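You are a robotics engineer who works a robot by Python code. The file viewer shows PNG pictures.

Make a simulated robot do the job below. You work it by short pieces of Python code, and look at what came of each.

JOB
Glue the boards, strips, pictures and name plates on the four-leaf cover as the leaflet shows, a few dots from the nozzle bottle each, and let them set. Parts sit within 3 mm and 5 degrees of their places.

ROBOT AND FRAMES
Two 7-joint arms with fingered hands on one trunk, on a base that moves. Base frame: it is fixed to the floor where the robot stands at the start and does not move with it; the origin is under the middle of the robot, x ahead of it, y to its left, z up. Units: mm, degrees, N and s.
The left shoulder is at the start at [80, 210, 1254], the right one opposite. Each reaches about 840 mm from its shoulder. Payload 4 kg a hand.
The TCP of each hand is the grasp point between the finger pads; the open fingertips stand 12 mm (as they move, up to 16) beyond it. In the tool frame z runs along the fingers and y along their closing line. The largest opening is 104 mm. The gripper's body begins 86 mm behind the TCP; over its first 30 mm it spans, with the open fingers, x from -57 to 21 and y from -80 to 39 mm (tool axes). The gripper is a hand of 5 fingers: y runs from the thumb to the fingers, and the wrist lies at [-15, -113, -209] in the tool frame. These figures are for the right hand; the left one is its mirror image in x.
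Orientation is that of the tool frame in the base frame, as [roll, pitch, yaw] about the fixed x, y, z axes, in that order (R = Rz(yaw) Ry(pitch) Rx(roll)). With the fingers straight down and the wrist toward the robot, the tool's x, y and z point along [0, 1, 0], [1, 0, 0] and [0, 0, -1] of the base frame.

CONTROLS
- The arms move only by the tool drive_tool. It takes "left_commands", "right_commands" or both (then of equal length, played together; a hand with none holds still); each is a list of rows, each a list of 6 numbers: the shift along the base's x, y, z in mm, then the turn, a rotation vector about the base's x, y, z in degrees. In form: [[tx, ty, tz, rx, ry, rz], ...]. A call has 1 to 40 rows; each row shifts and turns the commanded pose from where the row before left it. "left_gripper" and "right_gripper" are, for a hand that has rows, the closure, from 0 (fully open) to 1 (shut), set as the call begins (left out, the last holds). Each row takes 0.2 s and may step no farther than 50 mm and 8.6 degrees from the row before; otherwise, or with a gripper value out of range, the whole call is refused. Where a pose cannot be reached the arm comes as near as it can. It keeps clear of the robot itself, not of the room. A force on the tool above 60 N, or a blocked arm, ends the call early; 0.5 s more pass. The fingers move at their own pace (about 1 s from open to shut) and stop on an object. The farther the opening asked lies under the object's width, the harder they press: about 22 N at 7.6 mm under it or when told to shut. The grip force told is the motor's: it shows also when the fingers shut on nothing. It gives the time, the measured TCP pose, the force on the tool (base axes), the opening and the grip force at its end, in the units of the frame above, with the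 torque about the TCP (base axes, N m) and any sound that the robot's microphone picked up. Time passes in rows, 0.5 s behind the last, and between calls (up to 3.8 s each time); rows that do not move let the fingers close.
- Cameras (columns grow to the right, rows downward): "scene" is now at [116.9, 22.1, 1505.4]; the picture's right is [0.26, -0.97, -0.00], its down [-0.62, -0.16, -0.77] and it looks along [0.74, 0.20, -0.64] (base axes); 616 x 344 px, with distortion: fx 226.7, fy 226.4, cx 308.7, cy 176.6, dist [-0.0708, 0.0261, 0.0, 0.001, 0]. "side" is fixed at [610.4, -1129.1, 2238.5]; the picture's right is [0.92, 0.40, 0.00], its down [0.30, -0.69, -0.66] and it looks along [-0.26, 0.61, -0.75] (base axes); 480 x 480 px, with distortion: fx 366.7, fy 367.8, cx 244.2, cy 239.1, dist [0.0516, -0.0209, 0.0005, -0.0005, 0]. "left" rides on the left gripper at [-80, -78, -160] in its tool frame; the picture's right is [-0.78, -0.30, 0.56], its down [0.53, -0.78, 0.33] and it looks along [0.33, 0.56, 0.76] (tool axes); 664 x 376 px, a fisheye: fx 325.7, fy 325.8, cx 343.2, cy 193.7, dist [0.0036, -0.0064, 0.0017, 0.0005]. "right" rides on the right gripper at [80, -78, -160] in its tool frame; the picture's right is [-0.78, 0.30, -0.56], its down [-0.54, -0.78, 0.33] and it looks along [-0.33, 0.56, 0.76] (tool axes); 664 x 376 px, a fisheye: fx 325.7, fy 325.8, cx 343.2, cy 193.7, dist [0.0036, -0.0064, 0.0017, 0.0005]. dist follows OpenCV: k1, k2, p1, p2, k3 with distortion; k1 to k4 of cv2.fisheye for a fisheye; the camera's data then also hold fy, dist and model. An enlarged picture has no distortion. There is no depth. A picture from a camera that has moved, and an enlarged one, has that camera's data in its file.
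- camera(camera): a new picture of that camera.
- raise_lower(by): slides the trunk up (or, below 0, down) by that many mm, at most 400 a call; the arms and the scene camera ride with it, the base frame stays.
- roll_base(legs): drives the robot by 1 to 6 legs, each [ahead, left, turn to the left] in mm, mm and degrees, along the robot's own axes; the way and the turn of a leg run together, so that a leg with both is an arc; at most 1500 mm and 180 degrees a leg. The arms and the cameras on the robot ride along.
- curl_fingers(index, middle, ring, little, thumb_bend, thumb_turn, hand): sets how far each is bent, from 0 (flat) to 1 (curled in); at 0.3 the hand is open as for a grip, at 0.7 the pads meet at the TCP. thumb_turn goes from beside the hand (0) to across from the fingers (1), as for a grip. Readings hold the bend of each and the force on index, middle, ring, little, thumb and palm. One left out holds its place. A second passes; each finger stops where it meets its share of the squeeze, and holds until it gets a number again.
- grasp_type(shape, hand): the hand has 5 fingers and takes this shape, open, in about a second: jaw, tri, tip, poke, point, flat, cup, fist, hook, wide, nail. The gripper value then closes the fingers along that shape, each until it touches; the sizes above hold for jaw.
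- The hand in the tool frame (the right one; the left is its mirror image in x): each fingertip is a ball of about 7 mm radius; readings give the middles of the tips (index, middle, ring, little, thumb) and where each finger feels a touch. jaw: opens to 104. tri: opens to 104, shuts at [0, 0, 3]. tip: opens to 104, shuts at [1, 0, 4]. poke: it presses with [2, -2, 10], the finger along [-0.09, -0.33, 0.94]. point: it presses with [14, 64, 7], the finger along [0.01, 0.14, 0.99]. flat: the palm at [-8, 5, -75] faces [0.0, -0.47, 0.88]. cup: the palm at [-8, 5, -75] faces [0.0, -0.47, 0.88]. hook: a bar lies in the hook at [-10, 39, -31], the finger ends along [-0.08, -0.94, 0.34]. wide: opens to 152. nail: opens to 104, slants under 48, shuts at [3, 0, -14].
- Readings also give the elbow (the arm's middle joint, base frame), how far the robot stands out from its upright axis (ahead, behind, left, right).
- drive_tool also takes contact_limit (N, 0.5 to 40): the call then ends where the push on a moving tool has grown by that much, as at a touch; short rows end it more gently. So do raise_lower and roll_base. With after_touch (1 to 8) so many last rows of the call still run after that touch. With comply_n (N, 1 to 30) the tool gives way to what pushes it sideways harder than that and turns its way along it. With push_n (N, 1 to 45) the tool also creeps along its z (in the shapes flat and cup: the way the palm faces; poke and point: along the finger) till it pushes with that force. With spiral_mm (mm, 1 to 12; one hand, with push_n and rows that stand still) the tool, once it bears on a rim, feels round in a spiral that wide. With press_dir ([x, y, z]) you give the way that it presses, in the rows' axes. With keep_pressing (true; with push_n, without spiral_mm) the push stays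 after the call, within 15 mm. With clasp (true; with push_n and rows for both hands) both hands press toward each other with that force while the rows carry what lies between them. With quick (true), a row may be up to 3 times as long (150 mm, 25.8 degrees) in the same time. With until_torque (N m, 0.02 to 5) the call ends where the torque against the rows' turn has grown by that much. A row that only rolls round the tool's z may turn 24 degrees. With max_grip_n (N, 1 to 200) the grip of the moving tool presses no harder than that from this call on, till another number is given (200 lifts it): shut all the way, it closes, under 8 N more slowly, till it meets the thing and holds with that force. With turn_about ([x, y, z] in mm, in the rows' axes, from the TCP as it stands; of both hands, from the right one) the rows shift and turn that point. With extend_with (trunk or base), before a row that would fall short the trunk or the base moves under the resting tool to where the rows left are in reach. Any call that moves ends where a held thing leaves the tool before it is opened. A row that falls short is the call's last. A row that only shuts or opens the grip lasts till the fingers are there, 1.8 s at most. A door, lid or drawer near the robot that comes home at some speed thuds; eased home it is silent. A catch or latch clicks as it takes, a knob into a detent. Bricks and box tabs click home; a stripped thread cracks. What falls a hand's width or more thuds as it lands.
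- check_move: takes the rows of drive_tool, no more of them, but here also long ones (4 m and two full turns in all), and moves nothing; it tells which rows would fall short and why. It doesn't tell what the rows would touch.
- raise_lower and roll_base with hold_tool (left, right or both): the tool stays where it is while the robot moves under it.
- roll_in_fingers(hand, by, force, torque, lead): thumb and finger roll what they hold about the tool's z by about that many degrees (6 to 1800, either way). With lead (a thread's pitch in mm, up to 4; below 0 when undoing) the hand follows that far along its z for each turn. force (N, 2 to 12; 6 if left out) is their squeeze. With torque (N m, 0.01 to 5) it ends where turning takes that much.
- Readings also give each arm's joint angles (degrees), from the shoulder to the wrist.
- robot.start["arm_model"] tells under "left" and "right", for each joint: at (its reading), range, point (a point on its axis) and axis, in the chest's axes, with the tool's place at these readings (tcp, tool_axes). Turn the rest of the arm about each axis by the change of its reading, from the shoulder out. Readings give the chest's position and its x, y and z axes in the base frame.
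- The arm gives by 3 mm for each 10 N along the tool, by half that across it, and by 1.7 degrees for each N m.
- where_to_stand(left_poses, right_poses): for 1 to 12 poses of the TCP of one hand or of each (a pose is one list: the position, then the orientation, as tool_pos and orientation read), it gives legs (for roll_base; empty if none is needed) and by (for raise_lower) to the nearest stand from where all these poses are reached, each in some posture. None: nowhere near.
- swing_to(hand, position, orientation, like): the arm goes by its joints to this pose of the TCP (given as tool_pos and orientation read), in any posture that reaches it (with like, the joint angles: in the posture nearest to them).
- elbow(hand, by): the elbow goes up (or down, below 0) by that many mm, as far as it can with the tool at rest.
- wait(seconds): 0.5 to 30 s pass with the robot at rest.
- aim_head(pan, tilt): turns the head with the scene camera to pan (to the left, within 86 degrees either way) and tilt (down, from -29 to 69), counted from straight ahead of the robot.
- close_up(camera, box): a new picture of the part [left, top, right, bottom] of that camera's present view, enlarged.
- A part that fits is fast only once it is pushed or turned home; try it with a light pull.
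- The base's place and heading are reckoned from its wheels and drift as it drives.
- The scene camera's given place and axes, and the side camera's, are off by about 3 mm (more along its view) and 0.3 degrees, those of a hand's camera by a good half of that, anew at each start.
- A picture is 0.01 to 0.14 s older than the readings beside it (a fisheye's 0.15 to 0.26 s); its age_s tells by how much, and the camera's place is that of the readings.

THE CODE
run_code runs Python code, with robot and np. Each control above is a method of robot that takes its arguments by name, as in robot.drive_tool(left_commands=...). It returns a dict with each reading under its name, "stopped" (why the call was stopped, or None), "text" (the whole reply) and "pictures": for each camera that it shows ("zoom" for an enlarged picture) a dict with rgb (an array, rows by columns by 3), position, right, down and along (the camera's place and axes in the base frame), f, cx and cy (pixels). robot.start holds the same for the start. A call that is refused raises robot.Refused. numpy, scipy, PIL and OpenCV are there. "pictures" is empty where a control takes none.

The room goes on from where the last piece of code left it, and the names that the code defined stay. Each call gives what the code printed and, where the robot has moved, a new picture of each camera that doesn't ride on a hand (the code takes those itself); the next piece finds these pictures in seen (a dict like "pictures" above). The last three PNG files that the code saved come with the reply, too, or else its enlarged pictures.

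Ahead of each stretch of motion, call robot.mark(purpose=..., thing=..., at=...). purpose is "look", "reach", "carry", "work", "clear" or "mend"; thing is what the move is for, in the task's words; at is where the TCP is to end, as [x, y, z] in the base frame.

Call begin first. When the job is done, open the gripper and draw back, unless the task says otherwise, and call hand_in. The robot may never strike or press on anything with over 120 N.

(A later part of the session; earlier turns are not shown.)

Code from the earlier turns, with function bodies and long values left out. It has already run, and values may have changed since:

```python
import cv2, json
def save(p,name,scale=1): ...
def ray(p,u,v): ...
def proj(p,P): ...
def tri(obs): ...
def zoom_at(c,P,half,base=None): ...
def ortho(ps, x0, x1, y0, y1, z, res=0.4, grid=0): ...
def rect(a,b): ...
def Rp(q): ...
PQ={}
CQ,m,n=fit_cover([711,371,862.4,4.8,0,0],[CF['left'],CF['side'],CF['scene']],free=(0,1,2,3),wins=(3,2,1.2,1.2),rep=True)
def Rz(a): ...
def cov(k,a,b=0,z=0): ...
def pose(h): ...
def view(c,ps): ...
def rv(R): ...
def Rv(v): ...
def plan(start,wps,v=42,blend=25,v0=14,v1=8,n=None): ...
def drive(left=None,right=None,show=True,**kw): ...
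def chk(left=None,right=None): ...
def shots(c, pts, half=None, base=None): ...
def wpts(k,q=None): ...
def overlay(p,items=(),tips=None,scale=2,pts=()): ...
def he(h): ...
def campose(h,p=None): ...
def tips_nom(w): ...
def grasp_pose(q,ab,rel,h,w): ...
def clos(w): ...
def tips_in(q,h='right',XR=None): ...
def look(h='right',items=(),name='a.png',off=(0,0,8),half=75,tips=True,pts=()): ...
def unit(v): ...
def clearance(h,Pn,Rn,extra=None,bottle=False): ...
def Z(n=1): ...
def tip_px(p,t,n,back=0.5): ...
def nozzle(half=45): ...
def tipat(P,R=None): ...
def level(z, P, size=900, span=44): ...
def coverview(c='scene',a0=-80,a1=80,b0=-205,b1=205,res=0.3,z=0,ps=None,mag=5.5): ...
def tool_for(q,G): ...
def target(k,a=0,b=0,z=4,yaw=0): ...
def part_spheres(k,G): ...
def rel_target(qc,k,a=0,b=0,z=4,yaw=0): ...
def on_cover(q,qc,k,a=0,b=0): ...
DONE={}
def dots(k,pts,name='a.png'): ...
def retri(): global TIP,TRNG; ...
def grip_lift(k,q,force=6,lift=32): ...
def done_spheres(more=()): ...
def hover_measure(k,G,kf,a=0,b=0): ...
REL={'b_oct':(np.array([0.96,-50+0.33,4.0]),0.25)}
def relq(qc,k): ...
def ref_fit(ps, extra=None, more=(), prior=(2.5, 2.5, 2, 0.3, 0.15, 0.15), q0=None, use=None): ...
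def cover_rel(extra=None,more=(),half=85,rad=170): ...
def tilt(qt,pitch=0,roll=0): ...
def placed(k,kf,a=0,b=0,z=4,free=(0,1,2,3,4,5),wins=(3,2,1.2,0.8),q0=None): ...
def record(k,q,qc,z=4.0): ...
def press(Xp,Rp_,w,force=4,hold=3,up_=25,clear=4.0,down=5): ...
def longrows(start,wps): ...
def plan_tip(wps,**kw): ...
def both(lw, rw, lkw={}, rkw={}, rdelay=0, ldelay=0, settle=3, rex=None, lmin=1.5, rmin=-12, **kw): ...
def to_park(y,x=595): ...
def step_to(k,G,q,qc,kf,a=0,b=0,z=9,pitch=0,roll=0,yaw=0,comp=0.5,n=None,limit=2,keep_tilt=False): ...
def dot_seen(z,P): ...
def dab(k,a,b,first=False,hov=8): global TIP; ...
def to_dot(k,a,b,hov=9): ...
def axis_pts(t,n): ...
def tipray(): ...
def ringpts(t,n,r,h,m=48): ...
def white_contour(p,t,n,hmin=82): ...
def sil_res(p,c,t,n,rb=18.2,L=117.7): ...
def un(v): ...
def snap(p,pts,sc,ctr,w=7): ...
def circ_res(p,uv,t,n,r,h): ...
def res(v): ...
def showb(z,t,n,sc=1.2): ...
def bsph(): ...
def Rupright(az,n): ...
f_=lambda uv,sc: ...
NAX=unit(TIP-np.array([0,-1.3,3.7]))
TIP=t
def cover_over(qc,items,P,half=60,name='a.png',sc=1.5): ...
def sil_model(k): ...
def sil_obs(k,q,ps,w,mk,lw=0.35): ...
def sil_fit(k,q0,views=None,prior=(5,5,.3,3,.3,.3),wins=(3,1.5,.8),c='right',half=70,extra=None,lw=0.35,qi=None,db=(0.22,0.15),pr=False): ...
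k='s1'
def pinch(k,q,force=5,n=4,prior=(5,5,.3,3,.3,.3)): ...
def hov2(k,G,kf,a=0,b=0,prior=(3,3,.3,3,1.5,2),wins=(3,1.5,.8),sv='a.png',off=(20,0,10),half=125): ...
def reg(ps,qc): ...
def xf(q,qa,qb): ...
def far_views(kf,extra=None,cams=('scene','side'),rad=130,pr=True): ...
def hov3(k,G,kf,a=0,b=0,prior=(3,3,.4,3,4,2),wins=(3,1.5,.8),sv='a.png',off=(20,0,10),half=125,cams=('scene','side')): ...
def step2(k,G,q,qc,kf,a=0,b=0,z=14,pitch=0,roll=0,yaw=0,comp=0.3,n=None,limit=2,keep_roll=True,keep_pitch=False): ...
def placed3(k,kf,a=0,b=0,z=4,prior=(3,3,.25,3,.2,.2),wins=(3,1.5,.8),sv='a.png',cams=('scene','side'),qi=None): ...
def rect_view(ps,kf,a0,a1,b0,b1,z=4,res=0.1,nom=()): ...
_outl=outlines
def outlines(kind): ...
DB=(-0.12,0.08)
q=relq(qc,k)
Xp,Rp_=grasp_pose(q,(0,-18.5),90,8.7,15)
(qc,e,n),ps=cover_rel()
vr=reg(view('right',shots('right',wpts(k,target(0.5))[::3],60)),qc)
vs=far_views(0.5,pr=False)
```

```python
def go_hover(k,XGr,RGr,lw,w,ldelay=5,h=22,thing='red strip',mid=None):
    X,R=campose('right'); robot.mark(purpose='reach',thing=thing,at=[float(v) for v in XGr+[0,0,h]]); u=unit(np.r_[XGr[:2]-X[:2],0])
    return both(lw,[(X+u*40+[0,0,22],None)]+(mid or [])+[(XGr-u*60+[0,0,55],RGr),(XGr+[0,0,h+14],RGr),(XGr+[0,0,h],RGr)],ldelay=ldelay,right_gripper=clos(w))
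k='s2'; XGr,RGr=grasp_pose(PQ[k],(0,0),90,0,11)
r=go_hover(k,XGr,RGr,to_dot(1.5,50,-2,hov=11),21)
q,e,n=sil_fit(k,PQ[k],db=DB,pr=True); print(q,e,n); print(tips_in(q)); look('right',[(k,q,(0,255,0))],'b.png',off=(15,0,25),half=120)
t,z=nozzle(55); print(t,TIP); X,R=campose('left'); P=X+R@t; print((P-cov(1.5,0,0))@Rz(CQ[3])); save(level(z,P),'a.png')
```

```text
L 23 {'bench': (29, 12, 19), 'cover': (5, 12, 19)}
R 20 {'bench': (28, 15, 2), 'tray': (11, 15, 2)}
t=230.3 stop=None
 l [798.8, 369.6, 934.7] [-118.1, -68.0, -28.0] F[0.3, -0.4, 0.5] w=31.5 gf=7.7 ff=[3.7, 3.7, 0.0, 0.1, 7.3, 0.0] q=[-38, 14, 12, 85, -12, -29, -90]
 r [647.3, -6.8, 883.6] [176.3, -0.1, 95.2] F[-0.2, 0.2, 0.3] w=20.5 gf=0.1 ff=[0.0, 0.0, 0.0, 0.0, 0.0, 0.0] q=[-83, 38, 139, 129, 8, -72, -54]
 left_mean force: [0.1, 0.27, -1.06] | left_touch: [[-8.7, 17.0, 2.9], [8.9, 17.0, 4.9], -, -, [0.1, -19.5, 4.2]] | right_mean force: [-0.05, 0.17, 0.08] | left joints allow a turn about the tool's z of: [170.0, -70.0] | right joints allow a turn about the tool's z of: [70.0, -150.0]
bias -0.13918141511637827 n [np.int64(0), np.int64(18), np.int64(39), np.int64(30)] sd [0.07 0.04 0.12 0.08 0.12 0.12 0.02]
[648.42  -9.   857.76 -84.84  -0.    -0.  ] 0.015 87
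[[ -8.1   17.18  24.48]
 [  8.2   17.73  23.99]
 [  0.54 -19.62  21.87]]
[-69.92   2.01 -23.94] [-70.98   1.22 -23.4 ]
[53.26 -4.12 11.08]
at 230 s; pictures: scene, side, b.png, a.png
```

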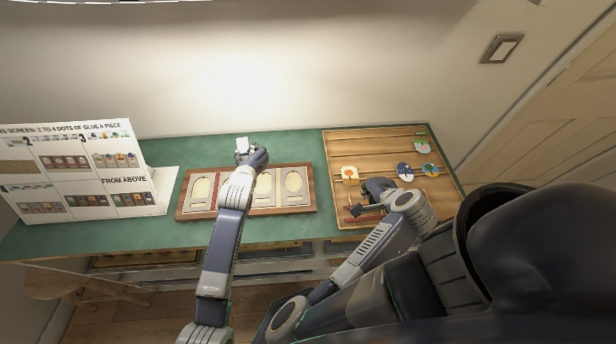

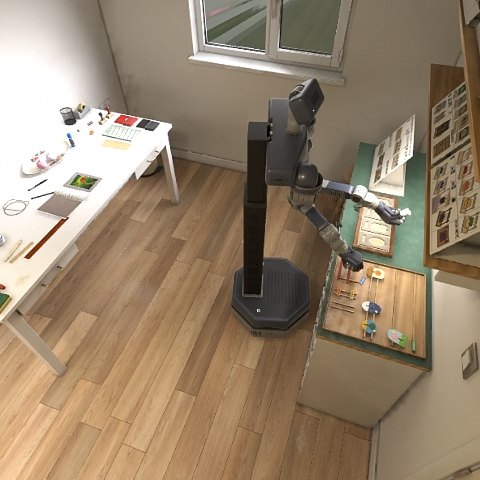

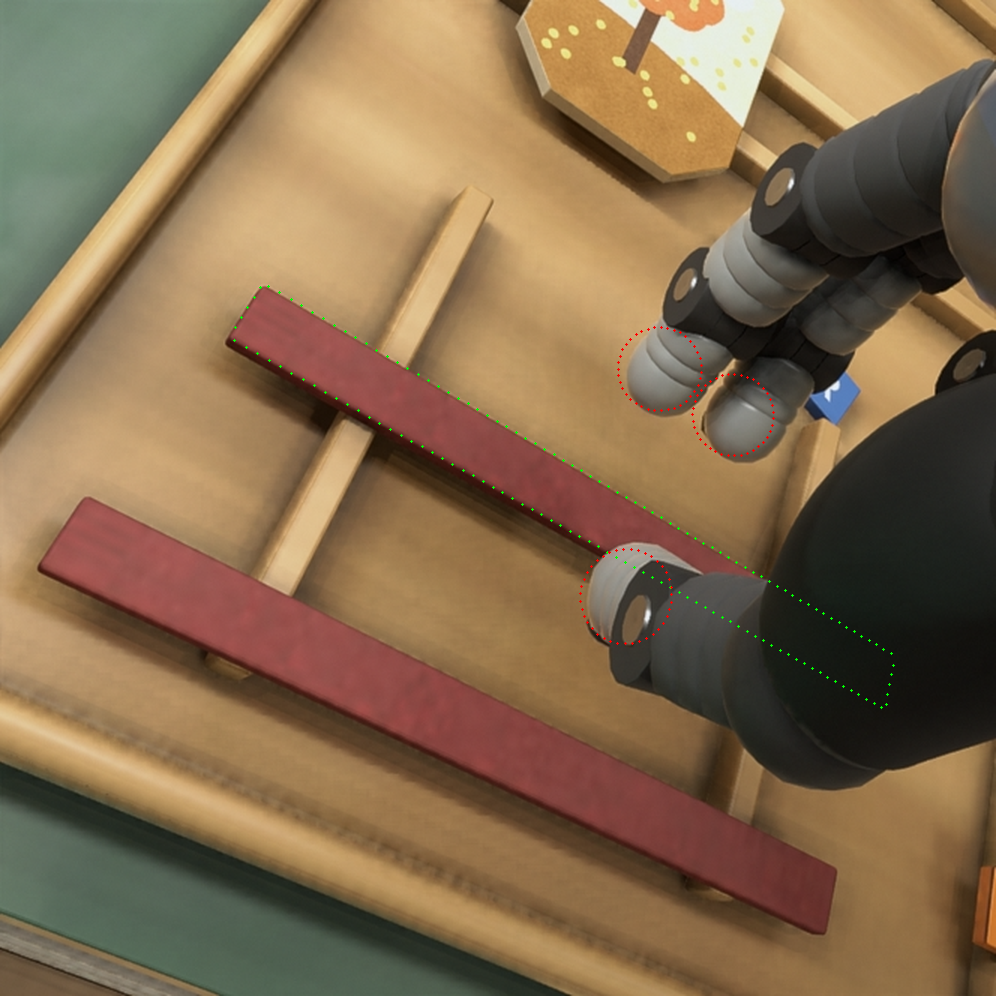

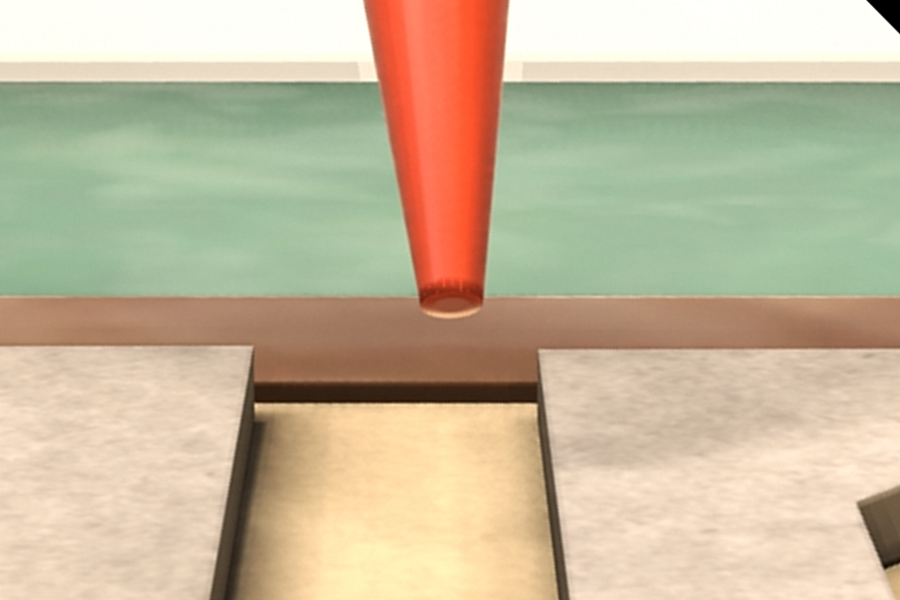

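```python
TIP=t; HD=2.0
robot.mark(purpose='work',thing='glue dots for a red strip',at=[float(v) for v in tipat(cov(1.5,-48,0,2))])
dots(1.5,[(50,-1.8),(0,-2),(-50,-2.2)])
q,e,n=sil_fit(k,PQ[k],db=DB); XGr,RGr=grasp_pose(q,(0,0),90,1.0,11); X,R=campose('right'); print(XGr-X,rv(RGr@R.T))
robot.mark(purpose='reach',thing='red strip',at=[float(v) for v in XGr])
r=both(to_park(590,545),[(XGr+[0,0,8],RGr),(XGr,RGr)],rkw=dict(v=5,v0=4,v1=3,blend=4),rdelay=4)
q,e,n=sil_fit(k,PQ[k],db=DB); print(q,e,n); print(tips_in(q)); look('right',[(k,q,(0,255,0))],'b.png',off=(15,0,5),half=120); save(coverview('scene',-80,80,-60,60,0.2),'c.png')
X,R=campose('left'); P=X+R@TIP; zs=[view(c,zoom_at(c,P,h))[0] for c,h in(('left',45),('scene',20))]; obs=[(p,*tip_px(p,P,R@NAX)) for p in zs]; P2,e=tri(obs); o,d=ray(*obs[0]); print((P2-X)@R,np.linalg.norm(P2-o),e)
```

```text
dot 1.5 50 -1.8 tip [51.31 -2.6   3.07] score 0.03 (before -0.01) False t=231.4 [-0.07, 0.06, -0.77] TIP [-69.91   2.02 -23.94]
dot 1.5 50 -1.8 tip [53.15 -2.38  0.07] score 0.39 (before -0.01) True t=232.3 [0.11, 0.23, -1.14] TIP [-69.91   2.02 -23.94]
dot 1.5 0 -2 tip [ 1.88 -1.74 -0.25] score 0.39 (before 0.06) True t=234.9 [-0.15, 0.11, -1.15] TIP [-69.89   2.12 -24.  ]
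dot 1.5 -50 -2.2 tip [-47.21  -3.34   1.36] score 0.40 (before 0.07) True t=237.3 [-0.18, -0.1, -0.79] TIP [-69.53   1.31 -23.55]
[  0.89  -0.67 -22.61] [-0.08  0.08 -0.07]
L 19 {}
R 12 {'bench': (7, 3, 2), 'tray': (-9, 3, 2)}
t=241.2 stop=None
 l [567.6, 662.4, 998.4] [147.8, -14.0, 83.5] F[-0.6, -0.4, -0.9] w=32.1 gf=7.8 ff=[3.3, 3.9, 0.0, 0.0, 7.4, 0.0] q=[1, 22, 55, 104, 50, -94, -79]
 r [648.9, -5.9, 861.1] [176.2, -0.1, 95.2] F[0.1, 0.0, -0.9] w=20.5 gf=0.0 ff=[0.0, 0.1, 0.1, 0.0, 0.0, 0.0] q=[-83, 39, 141, 125, 10, -68, -57]
 left_mean force: [-0.12, 0.05, -0.61] | left_touch: [[-7.7, 16.7, 2.9], [8.1, 17.2, 5.3], -, -, [-0.2, -19.9, 4.0]] | right_mean force: [-0.05, 0.17, 0.13] | left joints allow a turn about the tool's z of: [190.0, -310.0] | right joints allow a turn about the tool's z of: [70.0, -150.0]
[647.06  -8.22 857.75 -84.78  -0.    -0.01] 0.02 87
[[ -8.59  19.37   1.43]
 [  7.71  19.91   0.97]
 [  0.02 -17.44  -1.18]]
[-69.9    0.01 -27.56] 151.92910225411765 [0.0, 0.0]
at 241 s; pictures: scene, side, a.png, b.png, c.png
```

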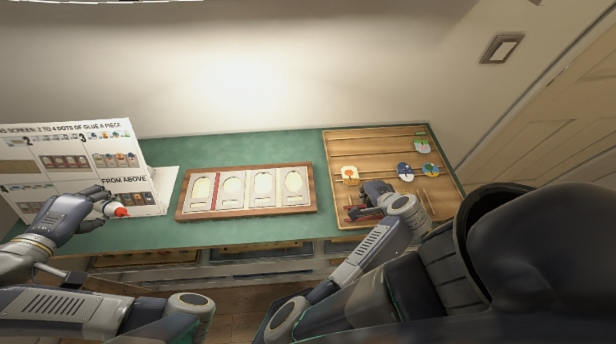

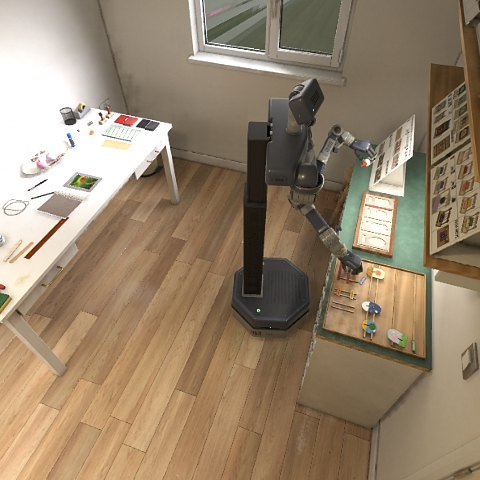

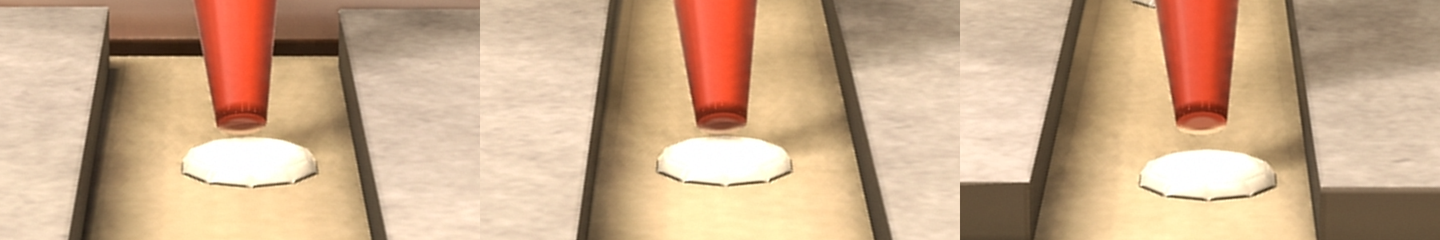

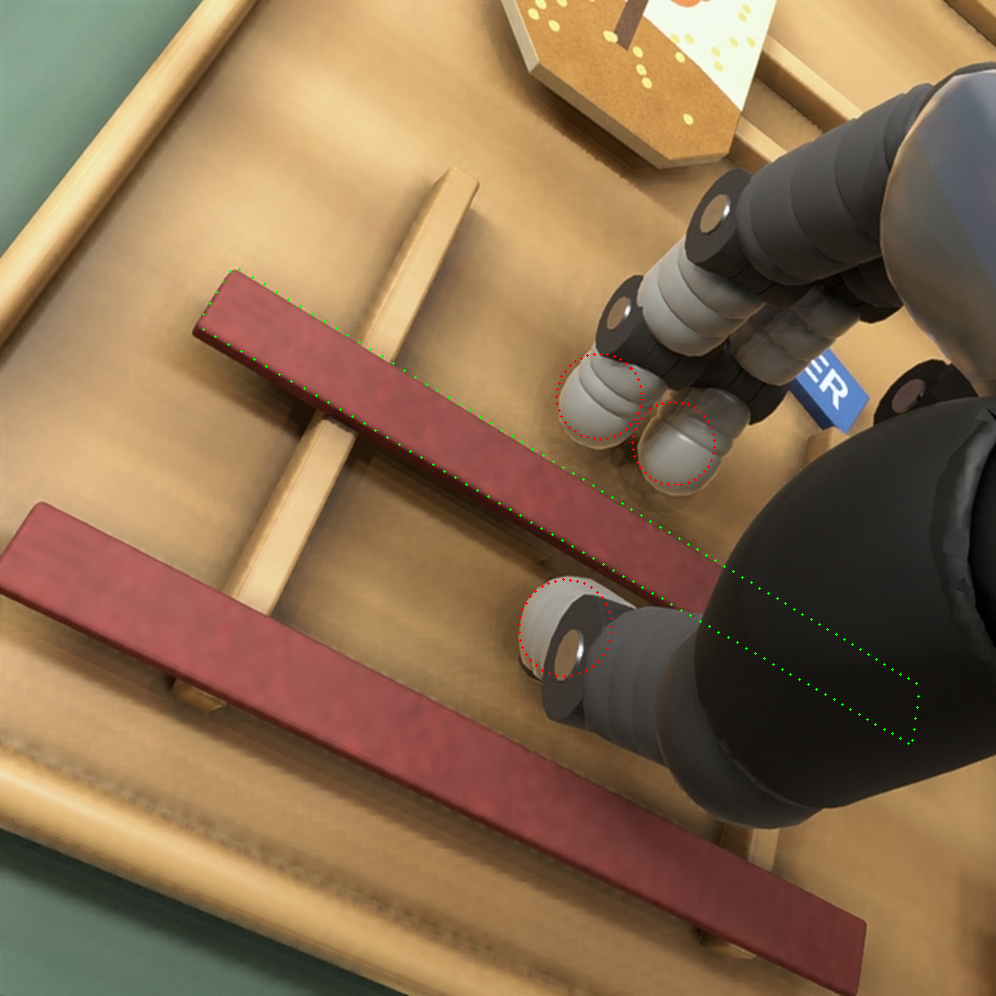

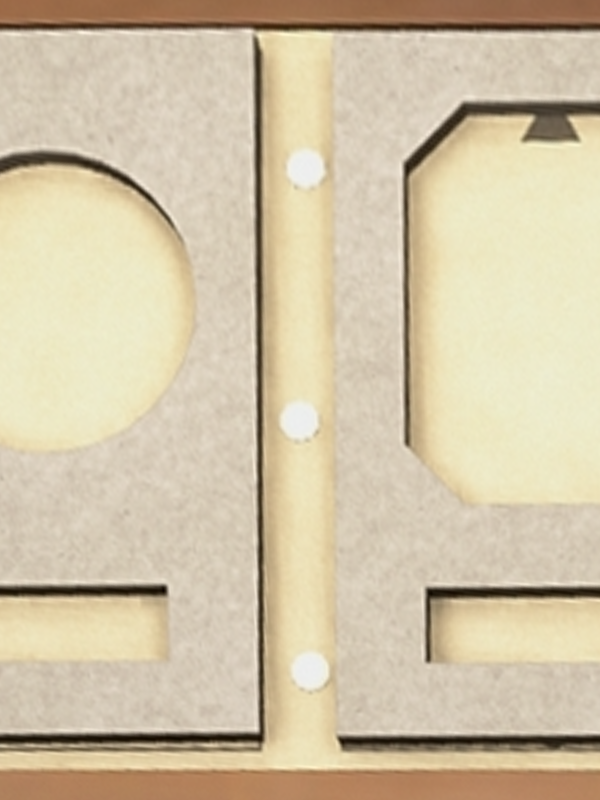

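```python
retri()
def carry(k,G,kf,a=0,b=0,z=20,thing='red strip',yaw=0,lift=30,extra_mid=None):
    qt=target(kf,a,b,z,yaw); XT,RT=tool_for(qt,G); X,R=campose('right'); u=unit(np.r_[XT[:2]-X[:2],0]); dr=rv(RT@R.T)
    wps=[(X+[0,0,lift],None),(X+u*60+[0,0,55],Rv(dr*.13)@R)]+(extra_mid or [])+[(XT-u*50+[0,0,32],Rv(-dr*.07)@RT),(XT+[0,0,10],RT),(XT,RT)]
    rows,P_,R_=plan((X,R),wps,v=42,blend=18,v0=6,v1=5); rows=np.vstack([rows,Z(3)]); cl=clearance('right',P_[3:],R_[3:],part_spheres(k,G)); c=chk(right=rows); print(len(rows),cl)
    if not c.startswith('every') or any(v[0]<(2 if kk in('cover','tray') else 6) for kk,v in cl.items()): raise RuntimeError(c[:600])
    robot.mark(purpose='carry',thing=thing,at=[float(v) for v in XT-[0,0,6]]); return drive(right=rows)
G,q=pinch(k,q)
r=carry(k,G,1.5); G,q,qc=hov3(k,G,1.5)
```

```text
retri [-69.92   0.   -27.56] 151.92422757192907 [0.0, 0.0] was [-69.53   1.31 -23.55] 156.05812027533136
grip 243.6 5.4 [2.9, 2.6, 0.0, 0.1, 5.3, 0.1] [[7.7, 5.3, 4.1], [-8.8, 5.7, 4.2], None, None, [0.1, -5.6, 4.1]] [0.04, 0.06, 0.48]
s2 gripped [647.76  -8.85 857.75 -85.23  -0.    -0.01] 0.017 68
[[ -8.8    9.93   1.02]
 [  8.2   10.37   0.62]
 [ -1.65 -10.35   0.78]]
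19 {'cover': (6, 13, 2)}
t=247.6 stop=None
 l [567.5, 662.9, 998.1] [147.8, -14.0, 83.5] F[0.6, -0.2, -1.7] w=32.1 gf=7.7 ff=[3.3, 3.8, 0.0, 0.1, 7.5, 0.0] q=[1, 21, 55, 104, 50, -94, -79]
 r [701.6, 368.3, 881.4] [176.4, -0.1, -175.4] F[-0.1, 1.3, 0.5] w=4.9 gf=4.7 ff=[2.6, 2.4, 0.0, 0.1, 5.0, 0.0] q=[-49, 44, 60, 73, 3, -90, -80]
 left_mean force: [0.3, -0.04, -0.83] | left_touch: [[-8.4, 16.6, 2.9], [7.8, 17.2, 4.6], -, -, [0.6, -19.4, 3.4]] | right_mean force: [0.13, -0.38, -0.19] | right_touch: [[8.7, 4.9, 4.1], [-8.8, 4.9, 4.5], -, -, [-0.2, -5.5, 4.3]] | right joints allow a turn about the tool's z of: [190.0, -80.0]
cover [ 0.7  -1.11 -0.3   0.   -0.01 -0.05] 0.052 (0, 587)
   scene [-0.15 -0.29  0.35 -0.04 -0.05  0.03] 0.134 (0, 507)
   side [ 0.03 -0.67  0.41 -0.   -0.03 -0.  ] 0.112 (2, 550)
s2 in hand 0.106 208 shift [-0.26  0.26 -0.13] turn [ 0.43 -0.27 -1.72] 
 off [-0.86  2.83 17.77] [-0.44 -0.32  1.33] tips [1.01 0.5  0.57]
at 248 s; pictures: scene, side, a.png
```

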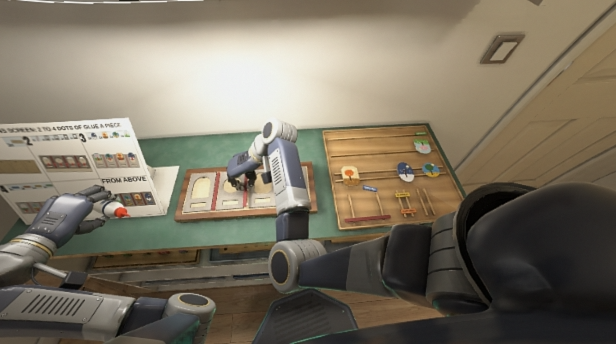

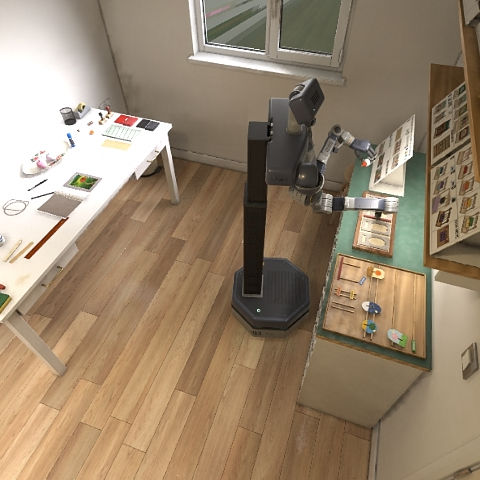

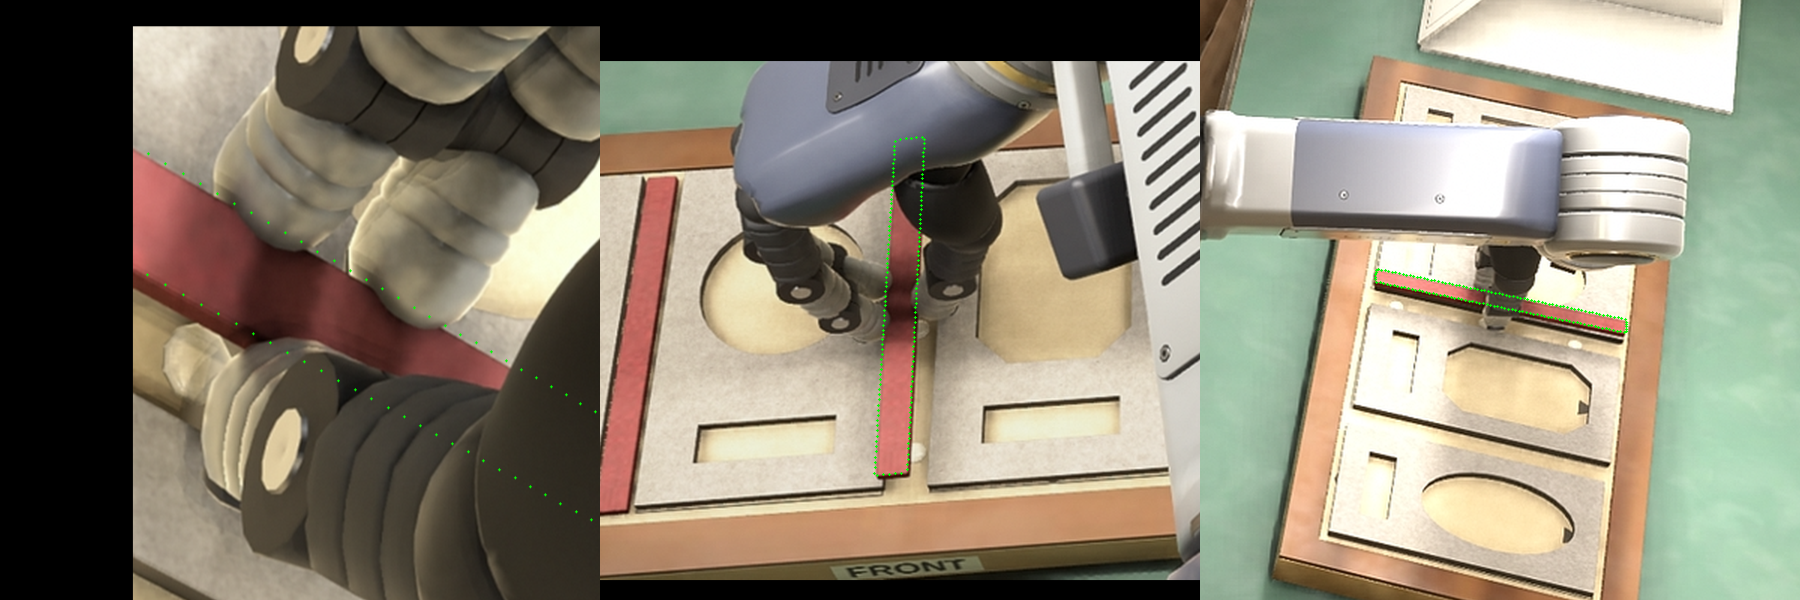

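```python
step2(k,G,q,qc,1.5,a=0.4,z=13.2,yaw=0.3); G,q,qc=hov3(k,G,1.5)
```

```text
cmd [ 1.37 -2.43 -4.56] [-0.03  0.31 -1.03] got [ 1.4  -2.94 -3.76] [-0.07  0.03 -0.9 ] F [-0.34, -0.12, 0.65] [[7.9, 5.2, 3.9], [-9.2, 4.9, 3.5], None, None, [0.3, -6.6, 4.7]] t=249.0
cover [-0.23 -1.91  0.2  -0.02 -0.06 -0.02] 0.052 (0, 605)
   scene [-0.06 -0.19  0.1  -0.04 -0.02  0.  ] 0.134 (0, 494)
   side [ 0.03 -0.72  0.39  0.02 -0.01 -0.01] 0.111 (2, 526)
s2 in hand 0.116 213 shift [ 0.18  0.06 -0.45] turn [ 0.56  0.81 -0.52] 
 off [ 1.11  0.52 13.97] [-1.08  0.55  1.04] tips [ 0.53  0.25 -0.02]
at 249 s; pictures: scene, side, a.png
```

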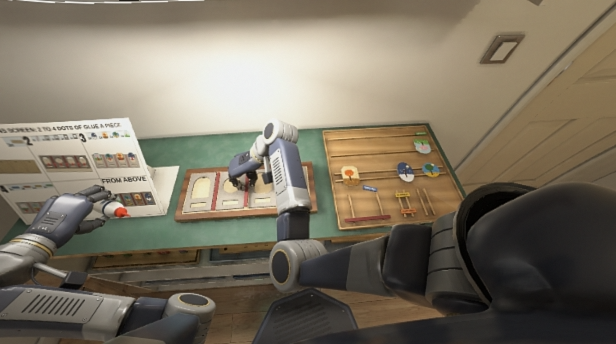

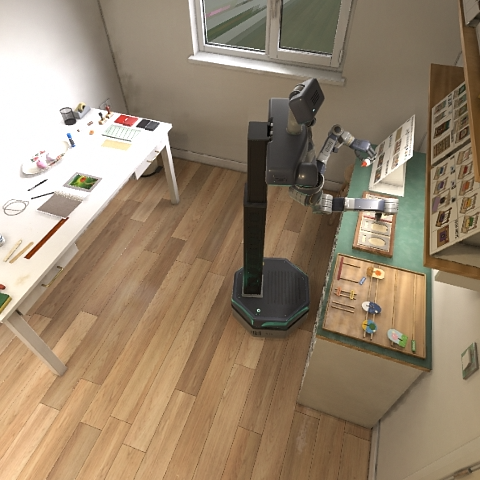

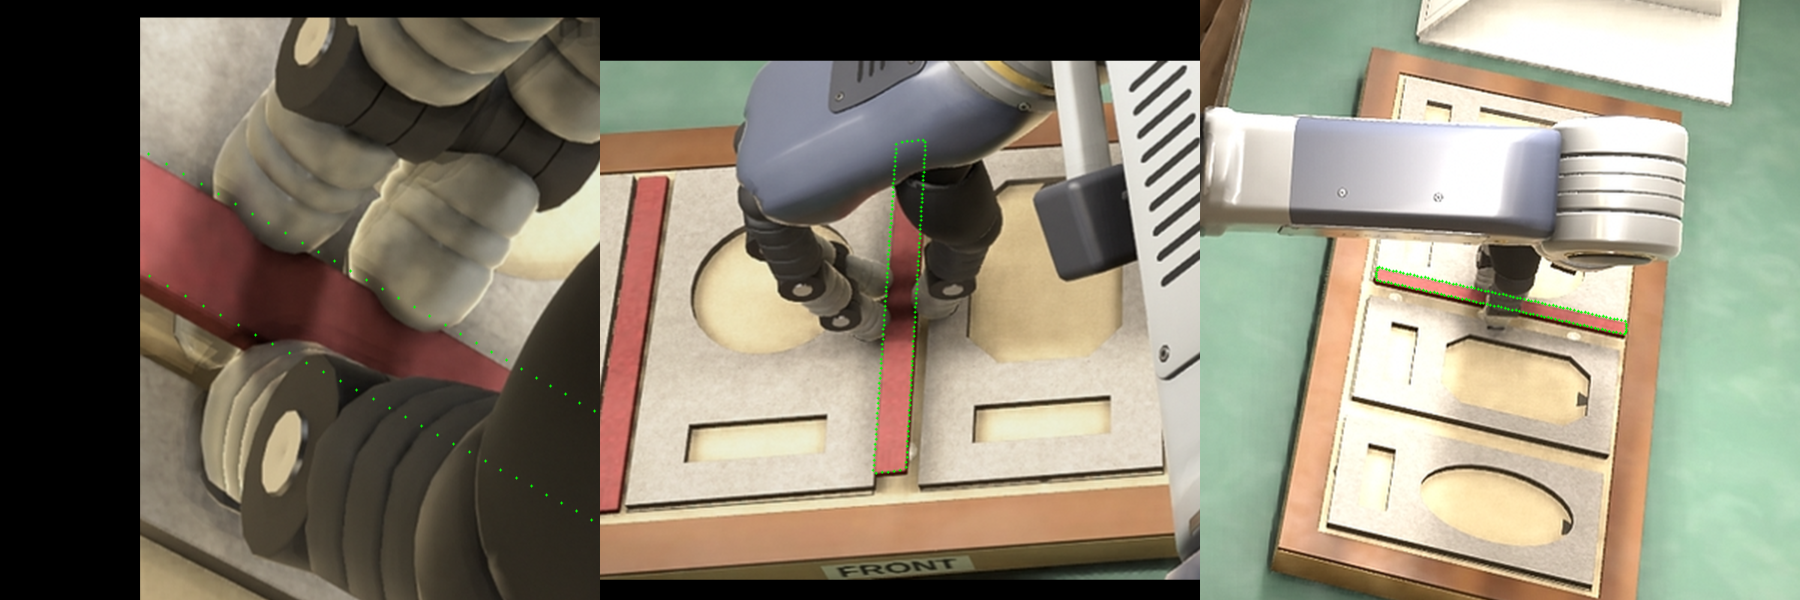

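```python
step2(k,G,q,qc,1.5,a=0.6,b=0.1,z=14.2,yaw=0.3,keep_pitch=True,comp=0); G,q,qc=hov3(k,G,1.5,sv=None)
d0,r0=on_cover(q,qc,1.5)
def show_placed(k,kf,a=0,ha=78,hb=16,res=0.15,name='a.png'):
    (qc,e,n),ps=cover_rel(); vr=reg(view('right',shots('right',wpts(k,target(kf,a))[::3],60)),qc); vs=far_views(kf,pr=False)
    save(np.hstack([rect_view(v_,kf,a-ha,a+ha,-hb,hb,res=res,nom=[(k,target(kf,a))]) for v_ in [vr]+vs]),name); return qc,[vr]+vs
if abs(d0[1]-0.1)+abs(r0[2]-0.3)*1.22<1.3 and abs(d0[0])<1.5:
    robot.mark(purpose='clear',thing='red strip',at=[float(v) for v in pose('right')[0]]); r=drive(right=Z(3),right_gripper=clos(15),show=False); qc,vs=show_placed(k,1.5)
```

```text
cmd [-0.47 -0.45  0.23] [-0.   -0.01 -0.74] got [ 0.12 -1.52  0.1 ] [-0.06  0.08 -0.52] F [0.24, 0.4, 1.01] [[7.3, 4.8, 3.7], [-9.0, 5.3, 4.0], None, None, [0.7, -6.6, 3.5]] t=250.3
cover [ 0.13 -2.82  0.49 -0.03  0.02  0.01] 0.056 (34, 615)
   scene [ 0.05 -0.14 -0.16 -0.06 -0.03 -0.02] 0.129 (0, 485)
   side [-0.03 -0.66  0.34  0.02 -0.02 -0.01] 0.118 (2, 540)
s2 in hand 0.101 218 shift [-0.28 -0.04  0.05] turn [ 1.21 -0.8   0.28] 
 off [ 1.08 -0.11 13.73] [-2.39 -0.18  0.18] tips [ 0.9   0.63 -0.16]
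at 252 s; pictures: scene, side, a.png
```

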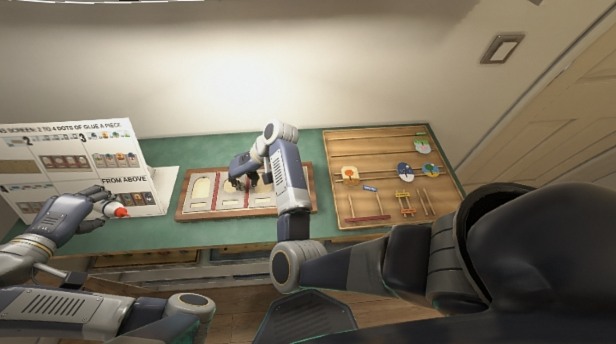

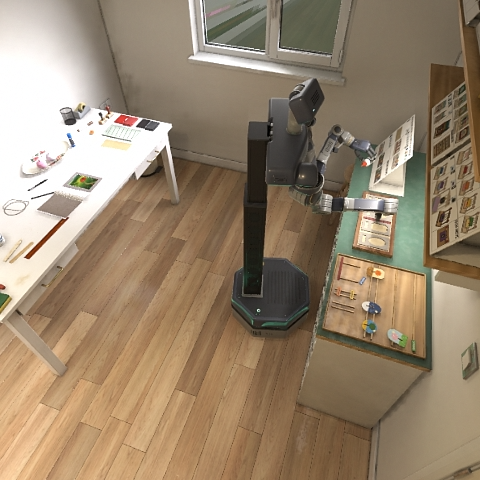

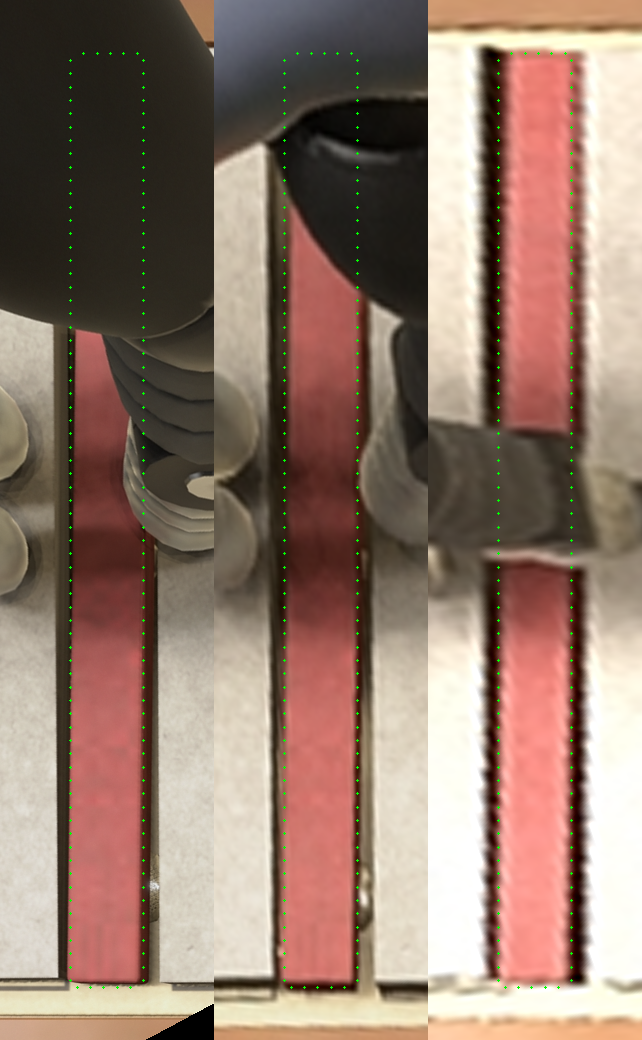

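```python
REL[k]=(np.array([0.7,-0.5,4.]),-0.6); q=relq(qc,k); DONE[k]=relq(CQ,k)
Xp,Rp_=grasp_pose(q,(0,-18.5),90,8.7,15); print(Xp-campose('right')[0])
robot.mark(purpose='work',thing='red strip',at=[float(v) for v in Xp])
r=press(Xp,Rp_,15,force=3)
qc,vs=show_placed(k,1.5)
W=np.array([[x,y,858] for x in(560,600,640) for y in(-60,0,60)]); 
save(np.hstack([ortho(view(c,shots(c,W)),555,650,-60,60,862,0.2,10) for c in('scene','side')]),'b.png')
```

```text
[  2.47 -18.9   -0.94]
press 256.3 None ['a touch in row 7; it went on from row 8'] [706.0, 344.1, 900.5] 15.9
at 256 s; pictures: scene, side, a.png, b.png
```

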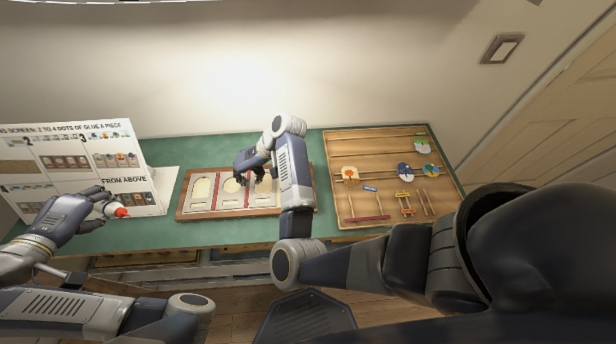

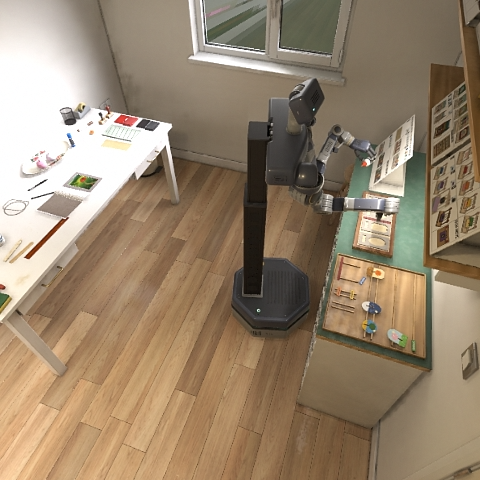

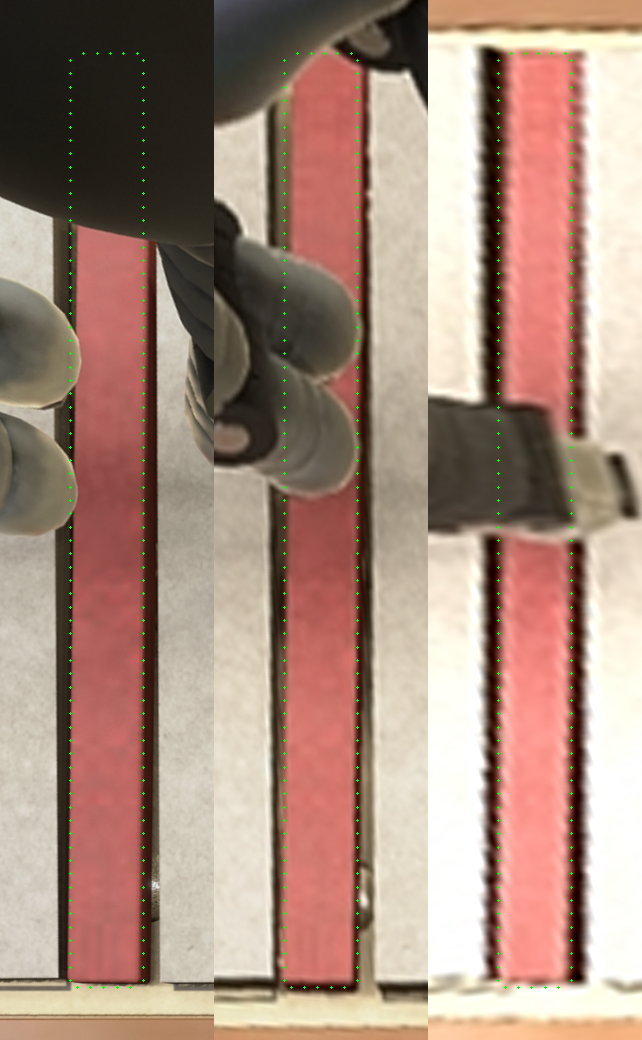

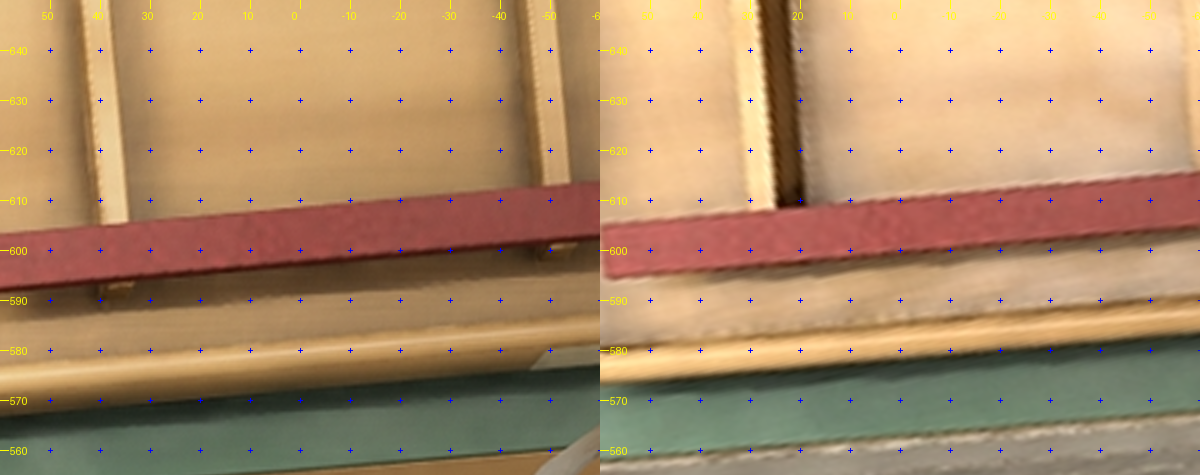

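```python
k='s3'; XGr,RGr=grasp_pose(PQ[k],(0,15.3),90,7.0,21); print(XGr,((tips_nom(21)@RGr.T+XGr)-PQ[k][:3])@Rp(PQ[k]))
def go_hover(k,XGr,RGr,lw,w,ldelay=5,h=22,thing='red strip',mid=None,**kw):
    X,R=campose('right'); robot.mark(purpose='reach',thing=thing,at=[float(v) for v in XGr+[0,0,h]]); u=unit(np.r_[XGr[:2]-X[:2],0])
    return both(lw,[(X+u*40+[0,0,22],None)]+(mid or [])+[(XGr-u*60+[0,0,h+33],RGr),(XGr+[0,0,h+14],RGr),(XGr+[0,0,h],RGr)],ldelay=ldelay,right_gripper=clos(w),**kw)
r=go_hover(k,XGr,RGr,to_dot(2.5,50,-1.5,hov=11),21,h=11,ldelay=6,left_gripper=1.0,max_grip_n=13)
q,e,n=sil_fit(k,PQ[k],db=DB,pr=True); print(q,e,n); print(tips_in(q)); look('right',[(k,q,(0,255,0))],'b.png',off=(15,-10,20),half=120)
t,z=nozzle(55); print(t,TIP); X,R=campose('left'); P=X+R@t; print((P-cov(2.5,0,0))@Rz(CQ[3])); save(level(z,P),'a.png')
```

```text
[621.66  -4.25 868.3 ] [[-8.9  32.82  6.99]
 [ 8.9  32.82  6.99]
 [-0.   -2.62  6.99]]
L 24 {'bench': (29, 12, 19), 'cover': (5, 12, 19)}
R 20 {'bench': (25, 15, 2), 'tray': (8, 15, 2)}
t=261.7 stop=None
 l [810.5, 271.5, 932.3] [-117.9, -67.8, -28.1] F[-0.6, 0.1, -1.8] w=29.2 gf=12.6 ff=[6.3, 6.5, 0.1, 0.0, 12.4, 0.0] q=[-52, 22, 13, 76, -38, -32, -64]
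 r [623.1, -6.0, 880.9] [176.7, 0.2, 95.1] F[0.8, 0.4, 0.2] w=20.8 gf=0.0 ff=[0.1, 0.0, 0.0, 0.0, 0.1, 0.0] q=[-83, 44, 145, 132, 11, -71, -62]
 left_mean force: [0.04, 0.18, -0.87] | left_touch: [[-7.5, 18.1, 2.7], [8.6, 15.8, 5.2], -, -, [0.3, -19.5, 3.9]] | right_mean force: [0.16, -0.05, 0.1] | left joints allow a turn about the tool's z of: [110.0, -10.0] | right joints allow a turn about the tool's z of: [70.0, -160.0]
bias -0.14220015637269032 n [np.int64(0), np.int64(18), np.int64(30), np.int64(34)] sd [0.06 0.04 0.12 0.07 0.12 0.12 0.02]
[606.7   -5.57 857.77 -84.97  -0.    -0.  ] 0.013 82
[[-6.01 33.4  20.21]
 [ 8.79 32.78 20.73]
 [ 1.11 -2.27 18.75]]
[-70.28   0.3  -27.71] [-69.92   0.   -27.56]
[52.7  -2.96 10.74]
at 262 s; pictures: scene, side, b.png, a.png
```

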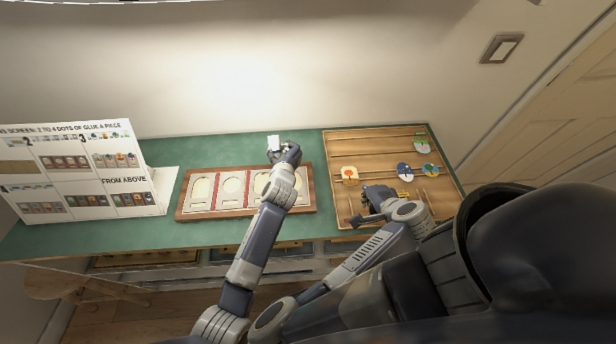

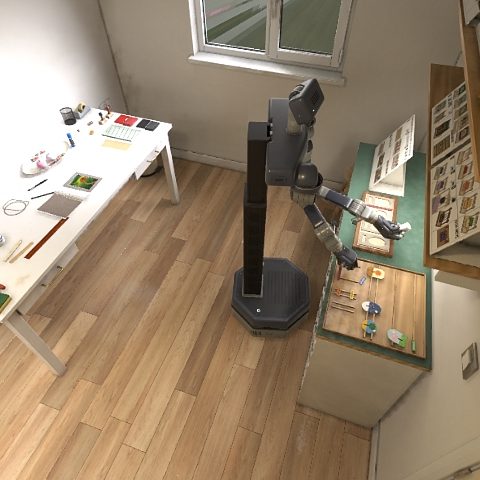

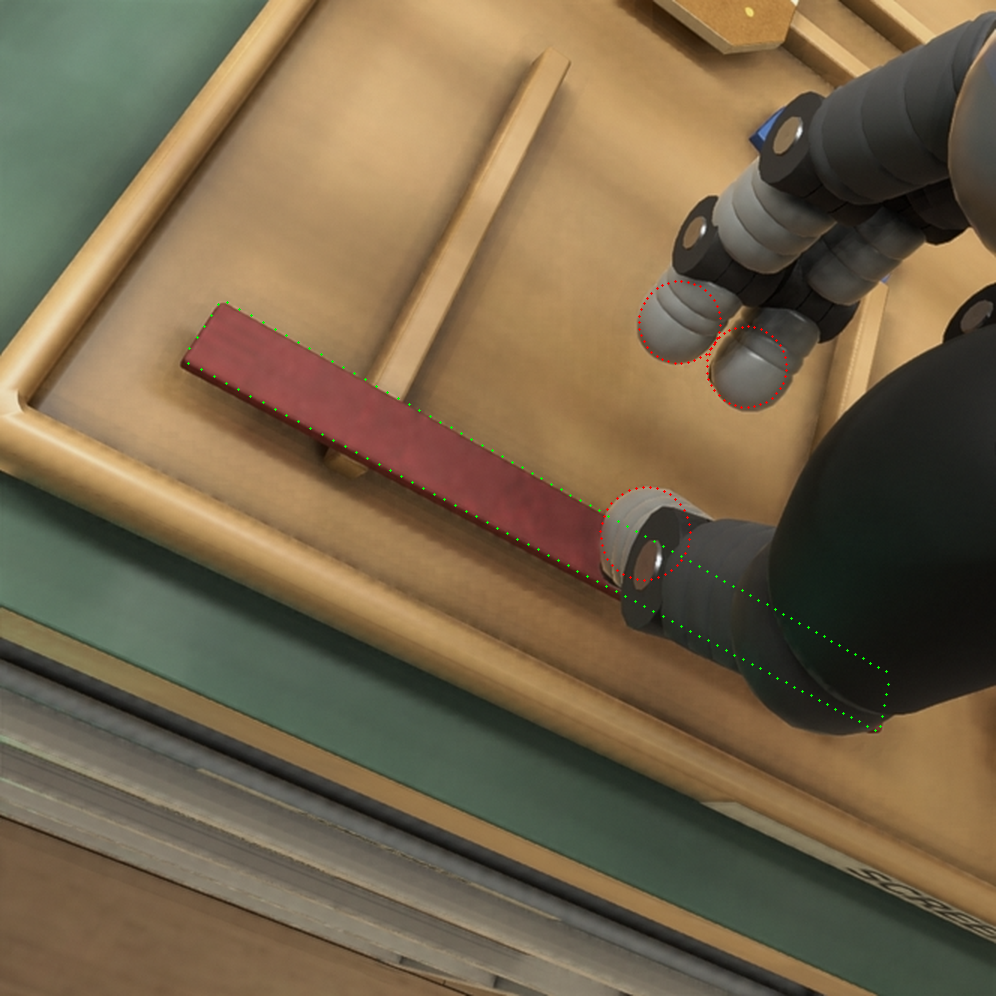

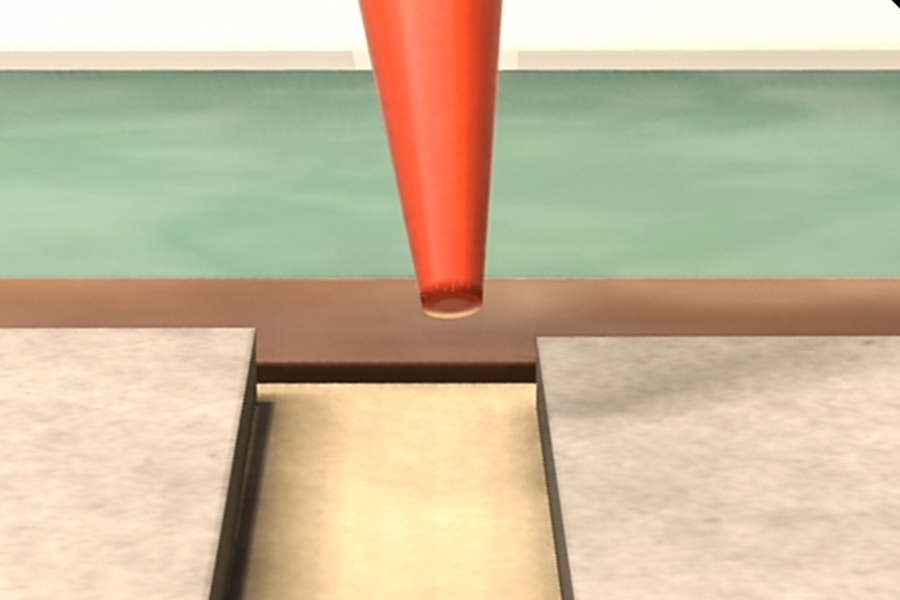

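```python
TIP=t; u=Rp(q)[:,1]; a_=Rp(q)[:,0]; X,R=campose('right')
rows=np.vstack([np.tile(np.r_[-a_*.3-u*.2+[0,0,-3],0,0,0],(3,1)),np.tile([0,0,-1.0,0,0,0],(6,1)),np.tile(np.r_[u*3.3+[0,0,0.1],0,0,0],(4,1)),[np.r_[-u*1+[0,0,3],0,0,0]],[np.r_[-u*2+[0,0,2],0,0,0]],Z(2)])
print(chk(right=rows)[:30])
robot.mark(purpose='work',thing='red strip (slide it off the tray wall)',at=[float(v) for v in X+u*10-[0,0,7]])
r=drive(right=rows,contact_limit=1.2,after_touch=8)
q0=q.copy(); q0[:3]+=u*11; q,e,n=sil_fit(k,q0,db=DB,wins=(5,3,1.5,.8),prior=(8,8,.3,6,.3,.3)); print(q,e,n); print(tips_in(q)); look('right',[(k,q,(0,255,0))],'b.png',off=(15,-10,15),half=120)
```

```text
every row is in reach
right fi
t=265.3 stop=None
 l [810.5, 271.4, 932.4] [-117.9, -67.8, -28.1] F[-1.2, 0.9, -0.7] w=29.2 gf=13.9 ff=[6.2, 6.7, 0.0, 0.0, 12.4, 0.1] q=[-52, 22, 13, 76, -38, -32, -64]
 r [630.2, -3.0, 875.8] [176.7, 0.2, 95.1] F[-0.5, -0.3, 0.1] w=21.9 gf=0.1 ff=[0.0, 0.0, 0.0, 0.0, 0.1, 0.1] q=[-82, 44, 142, 130, 9, -70, -61]
 left_mean force: [-0.03, 0.17, -0.49] | left_touch: [[-8.1, 17.4, 2.4], [8.1, 16.7, 5.5], -, -, [0.3, -20.1, 3.2]] | right_mean force: [0.19, -0.08, 0.12] | right joints allow a turn about the tool's z of: [70.0, -160.0] | a touch in row 6; it went on from row 10
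[612.71  -5.37 857.77 -84.68  -0.    -0.  ] 0.009 77
[[-7.39 36.53 16.37]
 [ 7.4  35.82 16.89]
 [-0.48  0.82 14.9 ]]
at 265 s; pictures: scene, side, b.png
```

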